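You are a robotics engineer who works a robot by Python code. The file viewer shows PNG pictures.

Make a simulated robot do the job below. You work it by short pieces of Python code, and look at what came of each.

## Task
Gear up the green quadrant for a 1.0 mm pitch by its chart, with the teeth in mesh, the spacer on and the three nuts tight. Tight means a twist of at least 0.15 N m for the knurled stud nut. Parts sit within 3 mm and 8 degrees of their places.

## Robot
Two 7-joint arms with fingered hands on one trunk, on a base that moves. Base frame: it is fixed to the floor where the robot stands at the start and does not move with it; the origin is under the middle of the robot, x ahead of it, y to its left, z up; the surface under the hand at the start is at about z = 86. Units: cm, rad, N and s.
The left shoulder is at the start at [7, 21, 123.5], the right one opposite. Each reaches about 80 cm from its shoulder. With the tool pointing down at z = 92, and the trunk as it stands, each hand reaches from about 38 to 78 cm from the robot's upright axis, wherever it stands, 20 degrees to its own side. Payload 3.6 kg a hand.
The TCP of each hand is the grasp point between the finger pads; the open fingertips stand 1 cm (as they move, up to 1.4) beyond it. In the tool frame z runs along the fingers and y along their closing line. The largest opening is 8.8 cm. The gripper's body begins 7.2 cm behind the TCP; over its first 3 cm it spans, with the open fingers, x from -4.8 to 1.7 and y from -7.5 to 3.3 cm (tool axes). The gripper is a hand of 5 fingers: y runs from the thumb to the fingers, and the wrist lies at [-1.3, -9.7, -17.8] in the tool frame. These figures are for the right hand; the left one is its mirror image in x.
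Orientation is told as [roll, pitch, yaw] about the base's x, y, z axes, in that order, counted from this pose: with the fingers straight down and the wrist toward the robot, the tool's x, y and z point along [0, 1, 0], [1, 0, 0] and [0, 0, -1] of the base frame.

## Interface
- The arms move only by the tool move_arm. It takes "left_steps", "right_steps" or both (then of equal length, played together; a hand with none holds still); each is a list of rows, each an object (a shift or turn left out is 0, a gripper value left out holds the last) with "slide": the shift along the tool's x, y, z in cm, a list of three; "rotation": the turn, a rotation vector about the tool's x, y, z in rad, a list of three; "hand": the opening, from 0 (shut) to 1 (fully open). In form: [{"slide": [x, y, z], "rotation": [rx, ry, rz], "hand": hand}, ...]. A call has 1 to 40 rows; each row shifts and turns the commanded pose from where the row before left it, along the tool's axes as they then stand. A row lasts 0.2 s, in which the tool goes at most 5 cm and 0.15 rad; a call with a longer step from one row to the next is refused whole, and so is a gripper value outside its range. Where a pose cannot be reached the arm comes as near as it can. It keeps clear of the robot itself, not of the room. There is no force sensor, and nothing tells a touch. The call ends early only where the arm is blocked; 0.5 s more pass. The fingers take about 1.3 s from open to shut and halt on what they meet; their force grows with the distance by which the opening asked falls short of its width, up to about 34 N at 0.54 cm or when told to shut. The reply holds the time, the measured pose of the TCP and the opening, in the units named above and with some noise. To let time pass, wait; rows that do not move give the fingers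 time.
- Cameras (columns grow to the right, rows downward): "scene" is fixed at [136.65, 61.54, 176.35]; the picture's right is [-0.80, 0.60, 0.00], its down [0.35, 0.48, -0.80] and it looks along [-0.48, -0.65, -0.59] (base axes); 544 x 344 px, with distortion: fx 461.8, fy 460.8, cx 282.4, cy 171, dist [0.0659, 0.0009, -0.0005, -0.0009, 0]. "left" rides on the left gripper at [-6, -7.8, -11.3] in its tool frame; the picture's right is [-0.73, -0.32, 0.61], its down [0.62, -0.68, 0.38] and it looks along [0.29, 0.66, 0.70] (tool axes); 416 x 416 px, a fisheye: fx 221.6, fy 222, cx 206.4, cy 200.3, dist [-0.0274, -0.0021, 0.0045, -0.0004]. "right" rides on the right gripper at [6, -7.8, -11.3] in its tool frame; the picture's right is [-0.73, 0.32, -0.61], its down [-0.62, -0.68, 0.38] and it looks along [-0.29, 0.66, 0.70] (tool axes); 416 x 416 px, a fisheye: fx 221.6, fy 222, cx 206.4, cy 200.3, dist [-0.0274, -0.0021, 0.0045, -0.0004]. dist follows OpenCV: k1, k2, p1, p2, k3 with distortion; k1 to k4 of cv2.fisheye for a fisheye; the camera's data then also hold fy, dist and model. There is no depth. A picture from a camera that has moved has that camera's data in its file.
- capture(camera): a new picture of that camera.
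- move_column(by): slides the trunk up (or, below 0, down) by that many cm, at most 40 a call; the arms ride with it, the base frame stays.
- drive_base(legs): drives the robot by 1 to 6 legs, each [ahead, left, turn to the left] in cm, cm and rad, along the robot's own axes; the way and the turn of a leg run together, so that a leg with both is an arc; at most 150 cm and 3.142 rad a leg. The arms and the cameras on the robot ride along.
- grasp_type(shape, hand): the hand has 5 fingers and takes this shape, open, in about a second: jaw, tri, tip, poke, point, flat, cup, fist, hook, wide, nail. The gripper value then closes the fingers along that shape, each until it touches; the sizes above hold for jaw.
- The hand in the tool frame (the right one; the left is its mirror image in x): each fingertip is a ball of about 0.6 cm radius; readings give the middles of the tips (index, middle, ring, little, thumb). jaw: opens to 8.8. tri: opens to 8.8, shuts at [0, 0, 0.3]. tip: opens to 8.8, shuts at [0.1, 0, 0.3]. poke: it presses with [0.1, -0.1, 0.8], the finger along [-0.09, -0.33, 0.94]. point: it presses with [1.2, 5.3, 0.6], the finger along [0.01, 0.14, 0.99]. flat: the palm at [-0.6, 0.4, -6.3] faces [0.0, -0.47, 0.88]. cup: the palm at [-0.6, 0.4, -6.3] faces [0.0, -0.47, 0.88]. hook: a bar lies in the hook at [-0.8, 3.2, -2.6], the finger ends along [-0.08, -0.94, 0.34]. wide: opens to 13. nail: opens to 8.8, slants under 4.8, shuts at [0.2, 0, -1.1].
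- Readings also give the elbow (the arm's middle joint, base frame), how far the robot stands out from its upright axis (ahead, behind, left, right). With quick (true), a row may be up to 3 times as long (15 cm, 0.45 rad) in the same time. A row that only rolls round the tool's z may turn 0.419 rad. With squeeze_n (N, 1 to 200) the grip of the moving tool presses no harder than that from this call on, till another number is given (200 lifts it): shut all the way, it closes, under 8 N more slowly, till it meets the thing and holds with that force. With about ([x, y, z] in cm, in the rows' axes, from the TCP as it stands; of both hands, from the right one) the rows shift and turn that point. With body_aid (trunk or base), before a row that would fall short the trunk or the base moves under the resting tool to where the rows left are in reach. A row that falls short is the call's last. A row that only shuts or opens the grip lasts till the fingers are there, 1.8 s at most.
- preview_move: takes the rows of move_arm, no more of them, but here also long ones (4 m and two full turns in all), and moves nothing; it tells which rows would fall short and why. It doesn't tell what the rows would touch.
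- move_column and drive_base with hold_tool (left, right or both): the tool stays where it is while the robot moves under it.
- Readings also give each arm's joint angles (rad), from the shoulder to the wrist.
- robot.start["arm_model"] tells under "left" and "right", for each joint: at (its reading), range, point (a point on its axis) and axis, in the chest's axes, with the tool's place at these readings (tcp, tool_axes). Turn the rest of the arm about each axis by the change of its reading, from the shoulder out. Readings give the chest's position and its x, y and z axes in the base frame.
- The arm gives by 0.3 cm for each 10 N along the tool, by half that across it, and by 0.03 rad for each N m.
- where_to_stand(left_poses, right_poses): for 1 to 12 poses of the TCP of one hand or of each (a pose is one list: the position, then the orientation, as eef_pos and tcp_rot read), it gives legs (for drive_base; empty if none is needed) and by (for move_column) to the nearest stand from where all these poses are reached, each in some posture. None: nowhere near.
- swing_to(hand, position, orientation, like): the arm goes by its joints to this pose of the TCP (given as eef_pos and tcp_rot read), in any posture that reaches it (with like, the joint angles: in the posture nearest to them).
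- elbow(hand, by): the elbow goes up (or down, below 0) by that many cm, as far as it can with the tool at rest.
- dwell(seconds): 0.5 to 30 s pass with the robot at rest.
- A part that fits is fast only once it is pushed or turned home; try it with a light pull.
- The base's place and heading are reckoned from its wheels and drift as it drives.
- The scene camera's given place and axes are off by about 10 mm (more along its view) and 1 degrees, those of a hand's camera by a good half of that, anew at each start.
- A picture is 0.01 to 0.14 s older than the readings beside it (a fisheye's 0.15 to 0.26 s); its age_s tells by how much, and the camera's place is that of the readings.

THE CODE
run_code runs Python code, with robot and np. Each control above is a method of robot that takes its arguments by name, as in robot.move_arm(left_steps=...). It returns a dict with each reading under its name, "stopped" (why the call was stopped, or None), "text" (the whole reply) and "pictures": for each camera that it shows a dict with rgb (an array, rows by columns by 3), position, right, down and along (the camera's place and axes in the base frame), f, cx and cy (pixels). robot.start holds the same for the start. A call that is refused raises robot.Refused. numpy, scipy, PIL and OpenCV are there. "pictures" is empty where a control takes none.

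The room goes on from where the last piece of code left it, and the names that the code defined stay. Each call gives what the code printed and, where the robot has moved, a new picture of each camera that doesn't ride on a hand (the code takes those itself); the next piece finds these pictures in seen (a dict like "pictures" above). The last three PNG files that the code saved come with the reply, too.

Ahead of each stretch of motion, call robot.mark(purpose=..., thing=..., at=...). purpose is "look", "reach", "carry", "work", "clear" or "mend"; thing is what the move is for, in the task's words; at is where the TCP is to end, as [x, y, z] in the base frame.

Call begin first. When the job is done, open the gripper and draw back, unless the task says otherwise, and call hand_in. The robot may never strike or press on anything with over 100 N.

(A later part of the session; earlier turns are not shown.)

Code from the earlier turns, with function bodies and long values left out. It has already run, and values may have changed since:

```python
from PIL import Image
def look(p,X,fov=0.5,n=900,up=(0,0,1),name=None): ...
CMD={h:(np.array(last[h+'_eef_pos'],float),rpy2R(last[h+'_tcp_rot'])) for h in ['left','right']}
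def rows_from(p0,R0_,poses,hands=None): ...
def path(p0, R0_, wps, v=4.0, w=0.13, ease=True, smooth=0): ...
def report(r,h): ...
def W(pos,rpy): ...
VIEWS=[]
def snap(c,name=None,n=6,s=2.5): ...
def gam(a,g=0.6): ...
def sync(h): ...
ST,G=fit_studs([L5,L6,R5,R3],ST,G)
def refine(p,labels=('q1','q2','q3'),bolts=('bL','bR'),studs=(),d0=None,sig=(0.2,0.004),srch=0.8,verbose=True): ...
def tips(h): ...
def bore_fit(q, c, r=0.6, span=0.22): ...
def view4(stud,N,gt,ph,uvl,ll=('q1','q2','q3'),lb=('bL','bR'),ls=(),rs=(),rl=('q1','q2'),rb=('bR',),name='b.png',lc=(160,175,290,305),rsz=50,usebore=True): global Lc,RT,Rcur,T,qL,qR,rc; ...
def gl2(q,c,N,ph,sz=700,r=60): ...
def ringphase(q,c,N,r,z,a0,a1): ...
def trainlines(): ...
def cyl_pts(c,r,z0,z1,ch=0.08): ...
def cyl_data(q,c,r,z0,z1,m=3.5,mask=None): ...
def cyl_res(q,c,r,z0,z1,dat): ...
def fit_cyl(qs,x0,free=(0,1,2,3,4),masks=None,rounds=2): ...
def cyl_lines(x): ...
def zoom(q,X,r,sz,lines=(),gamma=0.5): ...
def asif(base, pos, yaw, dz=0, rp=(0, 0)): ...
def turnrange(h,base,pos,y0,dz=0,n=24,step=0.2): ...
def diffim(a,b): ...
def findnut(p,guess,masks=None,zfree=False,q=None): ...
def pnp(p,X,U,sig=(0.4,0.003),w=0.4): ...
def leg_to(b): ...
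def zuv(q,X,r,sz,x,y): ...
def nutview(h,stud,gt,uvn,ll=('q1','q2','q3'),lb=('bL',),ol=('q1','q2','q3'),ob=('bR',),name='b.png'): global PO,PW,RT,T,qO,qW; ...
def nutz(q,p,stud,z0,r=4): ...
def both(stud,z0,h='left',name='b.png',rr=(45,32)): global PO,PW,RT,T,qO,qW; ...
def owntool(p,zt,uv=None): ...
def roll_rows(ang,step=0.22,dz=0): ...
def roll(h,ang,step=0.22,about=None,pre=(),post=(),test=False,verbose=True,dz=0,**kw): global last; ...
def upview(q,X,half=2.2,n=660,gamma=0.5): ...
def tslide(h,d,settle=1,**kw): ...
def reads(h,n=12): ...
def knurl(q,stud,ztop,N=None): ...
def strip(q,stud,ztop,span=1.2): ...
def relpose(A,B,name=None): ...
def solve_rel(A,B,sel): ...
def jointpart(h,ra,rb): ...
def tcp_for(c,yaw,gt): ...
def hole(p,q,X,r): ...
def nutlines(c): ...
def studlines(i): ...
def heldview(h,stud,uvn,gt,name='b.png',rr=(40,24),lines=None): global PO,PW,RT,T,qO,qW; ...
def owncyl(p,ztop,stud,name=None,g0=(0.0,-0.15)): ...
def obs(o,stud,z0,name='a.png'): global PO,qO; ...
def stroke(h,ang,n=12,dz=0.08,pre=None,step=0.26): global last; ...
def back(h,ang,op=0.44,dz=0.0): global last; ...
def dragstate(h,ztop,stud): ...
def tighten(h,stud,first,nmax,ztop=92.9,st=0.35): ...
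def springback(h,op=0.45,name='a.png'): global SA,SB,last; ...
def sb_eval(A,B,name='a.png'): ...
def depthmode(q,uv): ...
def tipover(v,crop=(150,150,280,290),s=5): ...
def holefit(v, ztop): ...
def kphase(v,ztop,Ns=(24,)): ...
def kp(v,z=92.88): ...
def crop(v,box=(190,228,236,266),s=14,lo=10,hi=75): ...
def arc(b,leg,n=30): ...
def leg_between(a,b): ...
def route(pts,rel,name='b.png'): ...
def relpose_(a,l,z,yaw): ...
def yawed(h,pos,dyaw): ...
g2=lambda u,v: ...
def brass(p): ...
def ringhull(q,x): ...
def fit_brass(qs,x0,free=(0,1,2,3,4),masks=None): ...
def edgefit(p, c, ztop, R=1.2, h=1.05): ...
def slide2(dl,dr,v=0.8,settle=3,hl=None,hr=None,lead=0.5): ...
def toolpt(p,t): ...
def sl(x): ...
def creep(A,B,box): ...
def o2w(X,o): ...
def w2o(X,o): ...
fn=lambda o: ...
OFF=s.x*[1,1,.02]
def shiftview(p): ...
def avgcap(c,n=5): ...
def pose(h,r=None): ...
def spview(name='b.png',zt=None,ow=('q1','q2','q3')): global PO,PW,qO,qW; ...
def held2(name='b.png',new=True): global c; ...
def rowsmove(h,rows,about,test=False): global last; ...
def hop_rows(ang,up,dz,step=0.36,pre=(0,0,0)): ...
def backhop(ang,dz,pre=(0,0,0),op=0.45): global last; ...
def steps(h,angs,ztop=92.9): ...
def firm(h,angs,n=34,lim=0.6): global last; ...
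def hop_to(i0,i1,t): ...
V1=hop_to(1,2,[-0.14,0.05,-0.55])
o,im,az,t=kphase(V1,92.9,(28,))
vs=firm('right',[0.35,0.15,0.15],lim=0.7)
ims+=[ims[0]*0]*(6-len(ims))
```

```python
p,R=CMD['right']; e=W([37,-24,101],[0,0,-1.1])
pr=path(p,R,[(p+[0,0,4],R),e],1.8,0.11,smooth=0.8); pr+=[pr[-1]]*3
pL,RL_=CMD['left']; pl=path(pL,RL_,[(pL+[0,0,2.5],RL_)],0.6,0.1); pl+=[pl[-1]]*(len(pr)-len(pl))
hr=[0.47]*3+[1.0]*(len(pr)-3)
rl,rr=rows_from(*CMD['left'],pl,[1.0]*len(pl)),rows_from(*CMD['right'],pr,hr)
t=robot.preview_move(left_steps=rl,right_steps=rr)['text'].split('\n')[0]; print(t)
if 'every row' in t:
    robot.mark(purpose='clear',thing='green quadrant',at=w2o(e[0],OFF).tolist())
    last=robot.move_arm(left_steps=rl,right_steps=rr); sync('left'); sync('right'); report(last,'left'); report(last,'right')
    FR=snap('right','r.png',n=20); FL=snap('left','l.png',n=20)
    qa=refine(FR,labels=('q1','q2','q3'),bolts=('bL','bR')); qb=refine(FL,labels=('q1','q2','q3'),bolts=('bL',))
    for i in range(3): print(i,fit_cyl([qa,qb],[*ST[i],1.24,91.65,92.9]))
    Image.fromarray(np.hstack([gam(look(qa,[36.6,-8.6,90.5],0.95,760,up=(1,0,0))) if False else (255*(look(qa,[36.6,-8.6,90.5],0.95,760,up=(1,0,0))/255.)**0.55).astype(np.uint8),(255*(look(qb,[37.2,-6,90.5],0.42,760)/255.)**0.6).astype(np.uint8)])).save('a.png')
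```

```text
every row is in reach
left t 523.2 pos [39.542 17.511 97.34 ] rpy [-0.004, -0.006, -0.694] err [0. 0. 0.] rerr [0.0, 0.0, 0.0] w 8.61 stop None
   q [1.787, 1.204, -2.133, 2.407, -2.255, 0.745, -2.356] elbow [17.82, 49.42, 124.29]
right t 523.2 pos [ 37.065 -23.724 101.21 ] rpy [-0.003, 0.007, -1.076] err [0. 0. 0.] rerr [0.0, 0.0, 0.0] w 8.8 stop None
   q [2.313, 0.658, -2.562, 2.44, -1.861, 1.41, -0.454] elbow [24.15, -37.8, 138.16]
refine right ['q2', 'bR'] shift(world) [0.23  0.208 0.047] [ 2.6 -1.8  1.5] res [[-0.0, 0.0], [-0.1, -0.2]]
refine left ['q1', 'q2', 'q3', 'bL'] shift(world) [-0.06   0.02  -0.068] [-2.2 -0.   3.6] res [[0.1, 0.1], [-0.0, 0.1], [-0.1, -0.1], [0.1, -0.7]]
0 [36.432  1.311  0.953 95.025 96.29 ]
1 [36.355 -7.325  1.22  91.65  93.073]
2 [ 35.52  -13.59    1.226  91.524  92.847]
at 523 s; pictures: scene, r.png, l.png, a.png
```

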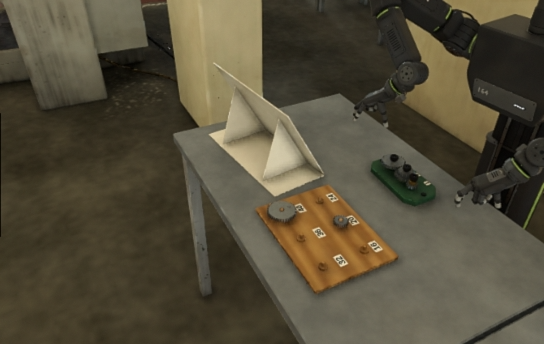

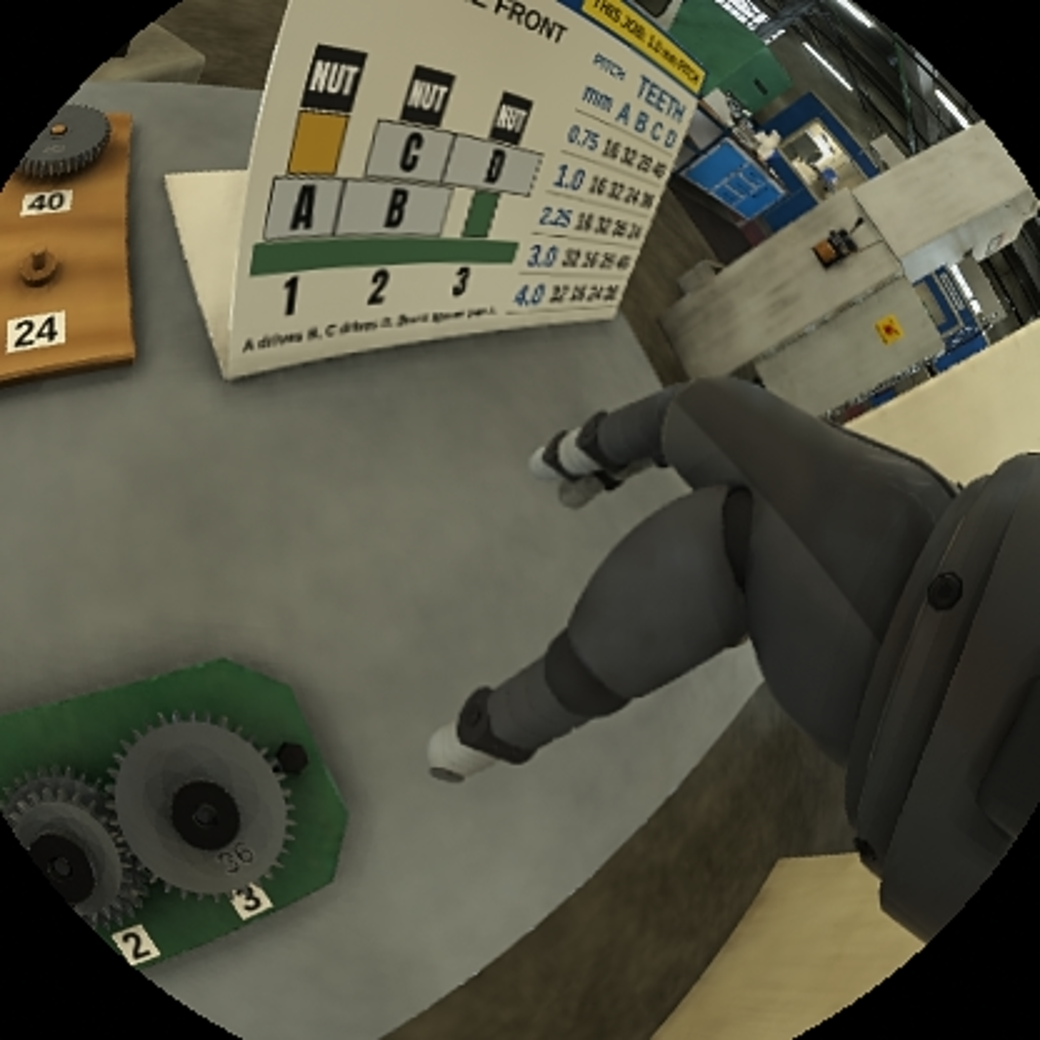

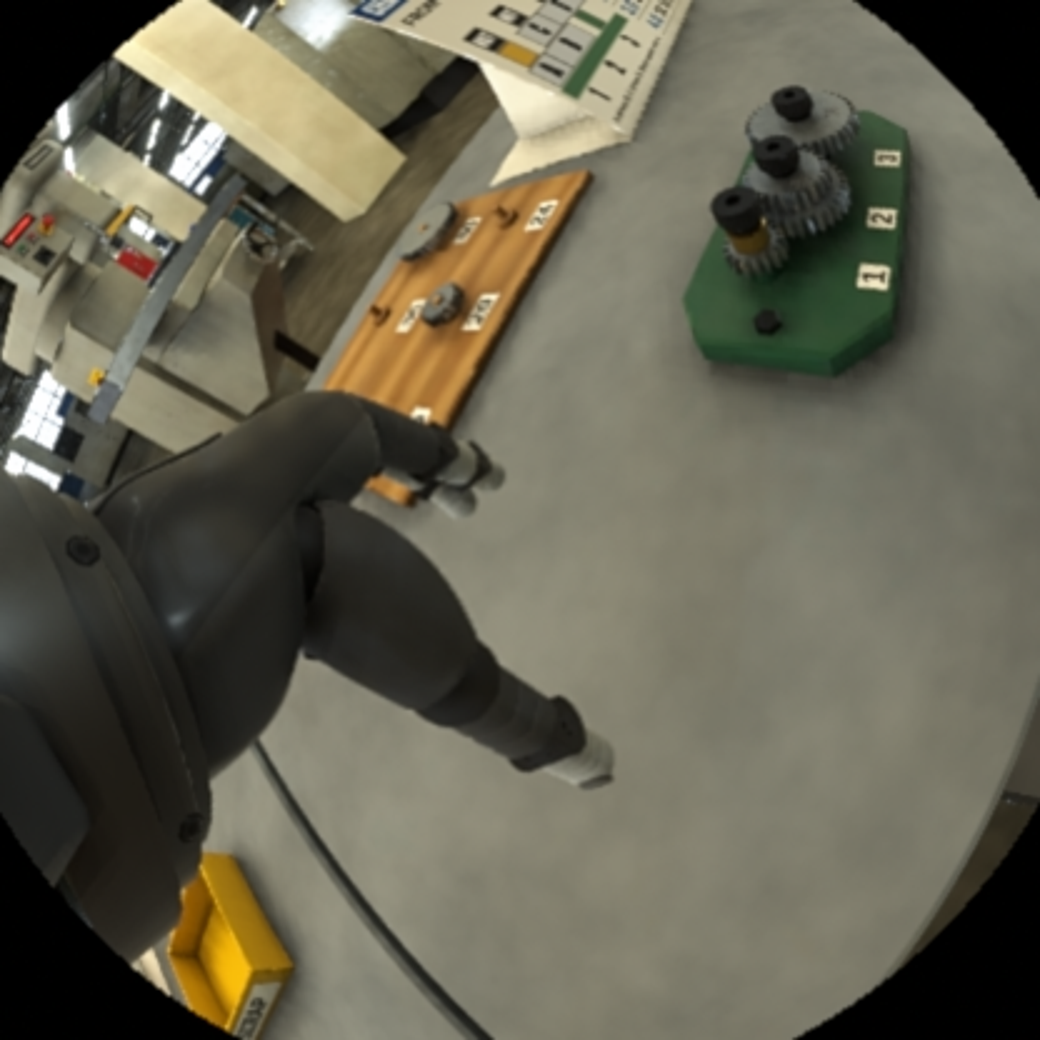

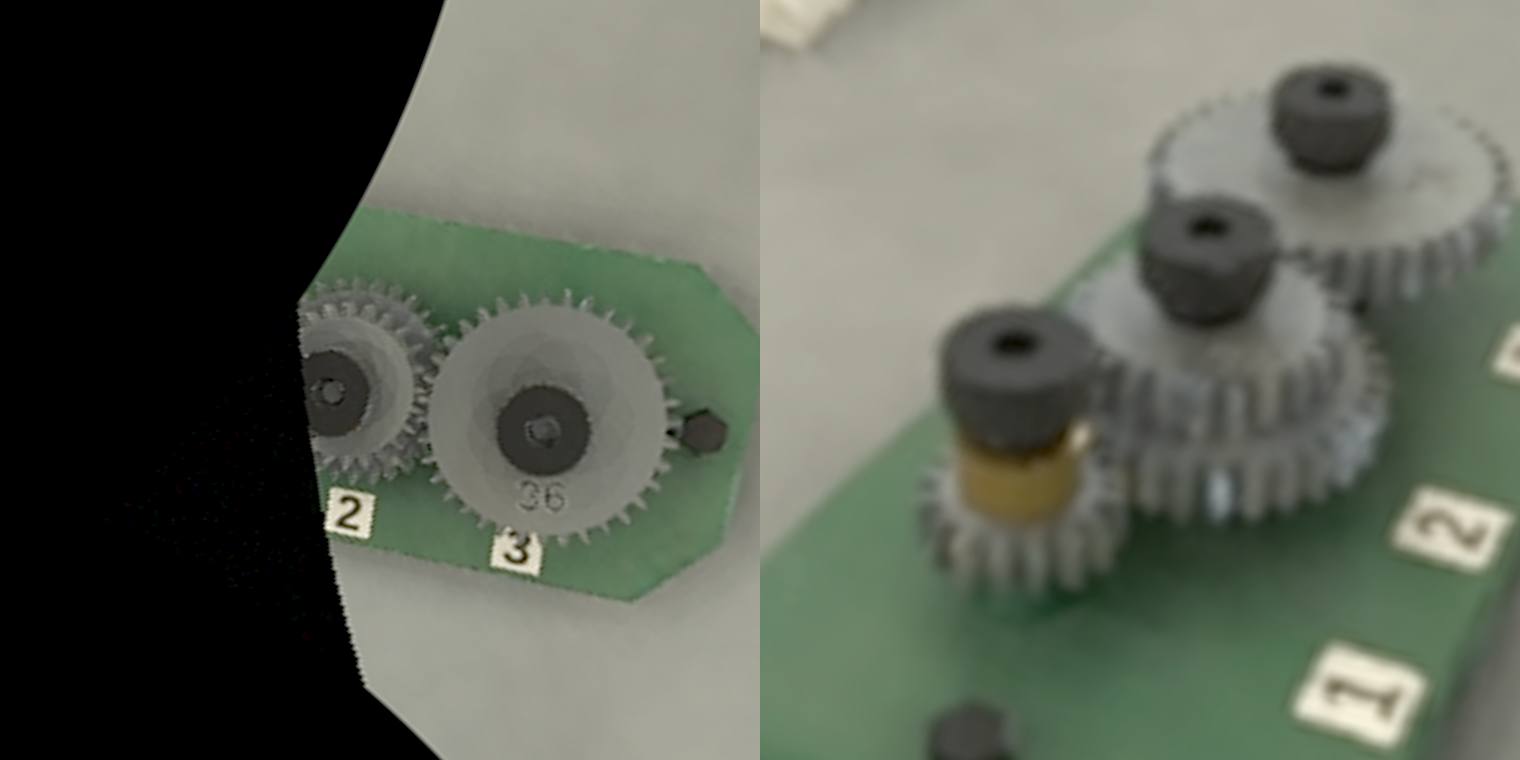

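```python
for i in range(3): print('nut',i+1,nutz(qb,FL,i,92.88,3))
v=VIEWS[263]; qv=refine(v,labels=('q1','q2'),bolts=(),verbose=False)
m1=(np.array(ST[0])*2+ST[1])/3; m2=(np.array(ST[1])*0.6+np.array(ST[2])*0.4)
G_=lambda im:(255*(im/255.)**0.5).astype(np.uint8)
Image.fromarray(np.hstack([G_(look(qv,[*m1,90.0],0.4,660,up=(1,0,0))),G_(look(qa,[*m2,91.2],0.32,660,up=(1,0,0)))])).save('a.png')
S9=snap('scene',n=6); s0=robot.start['pictures']['scene']['rgb']
Image.fromarray(np.vstack([s0[40:330,140:500],S9['rgb'][40:330,140:500]])).resize((792,1276),Image.BICUBIC).save('b.png')
```

```text
nut 1 (np.float64(92.93), np.float64(0.3))
nut 2 (np.float64(92.91), np.float64(0.0))
nut 3 (np.float64(92.85), np.float64(0.1))
at 523 s; pictures: a.png, b.png
```

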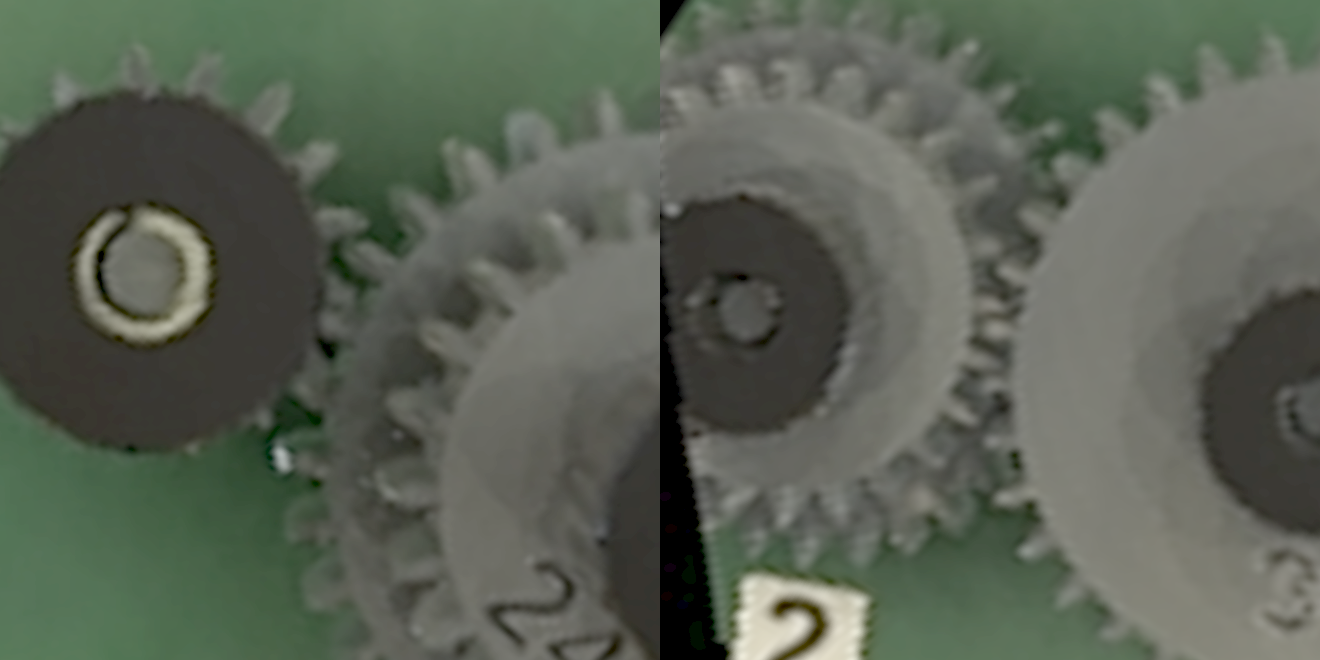

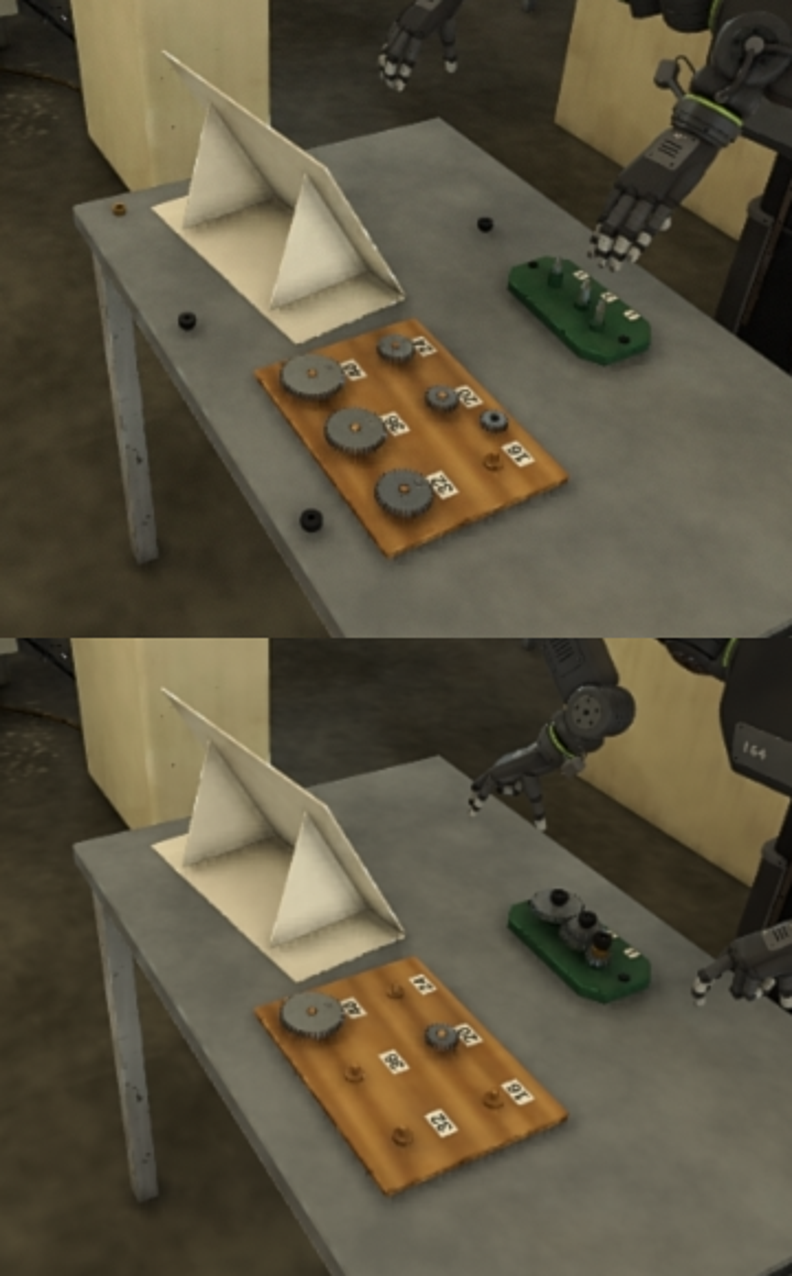

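Request:
hand_in()

```text
Handed in.
```

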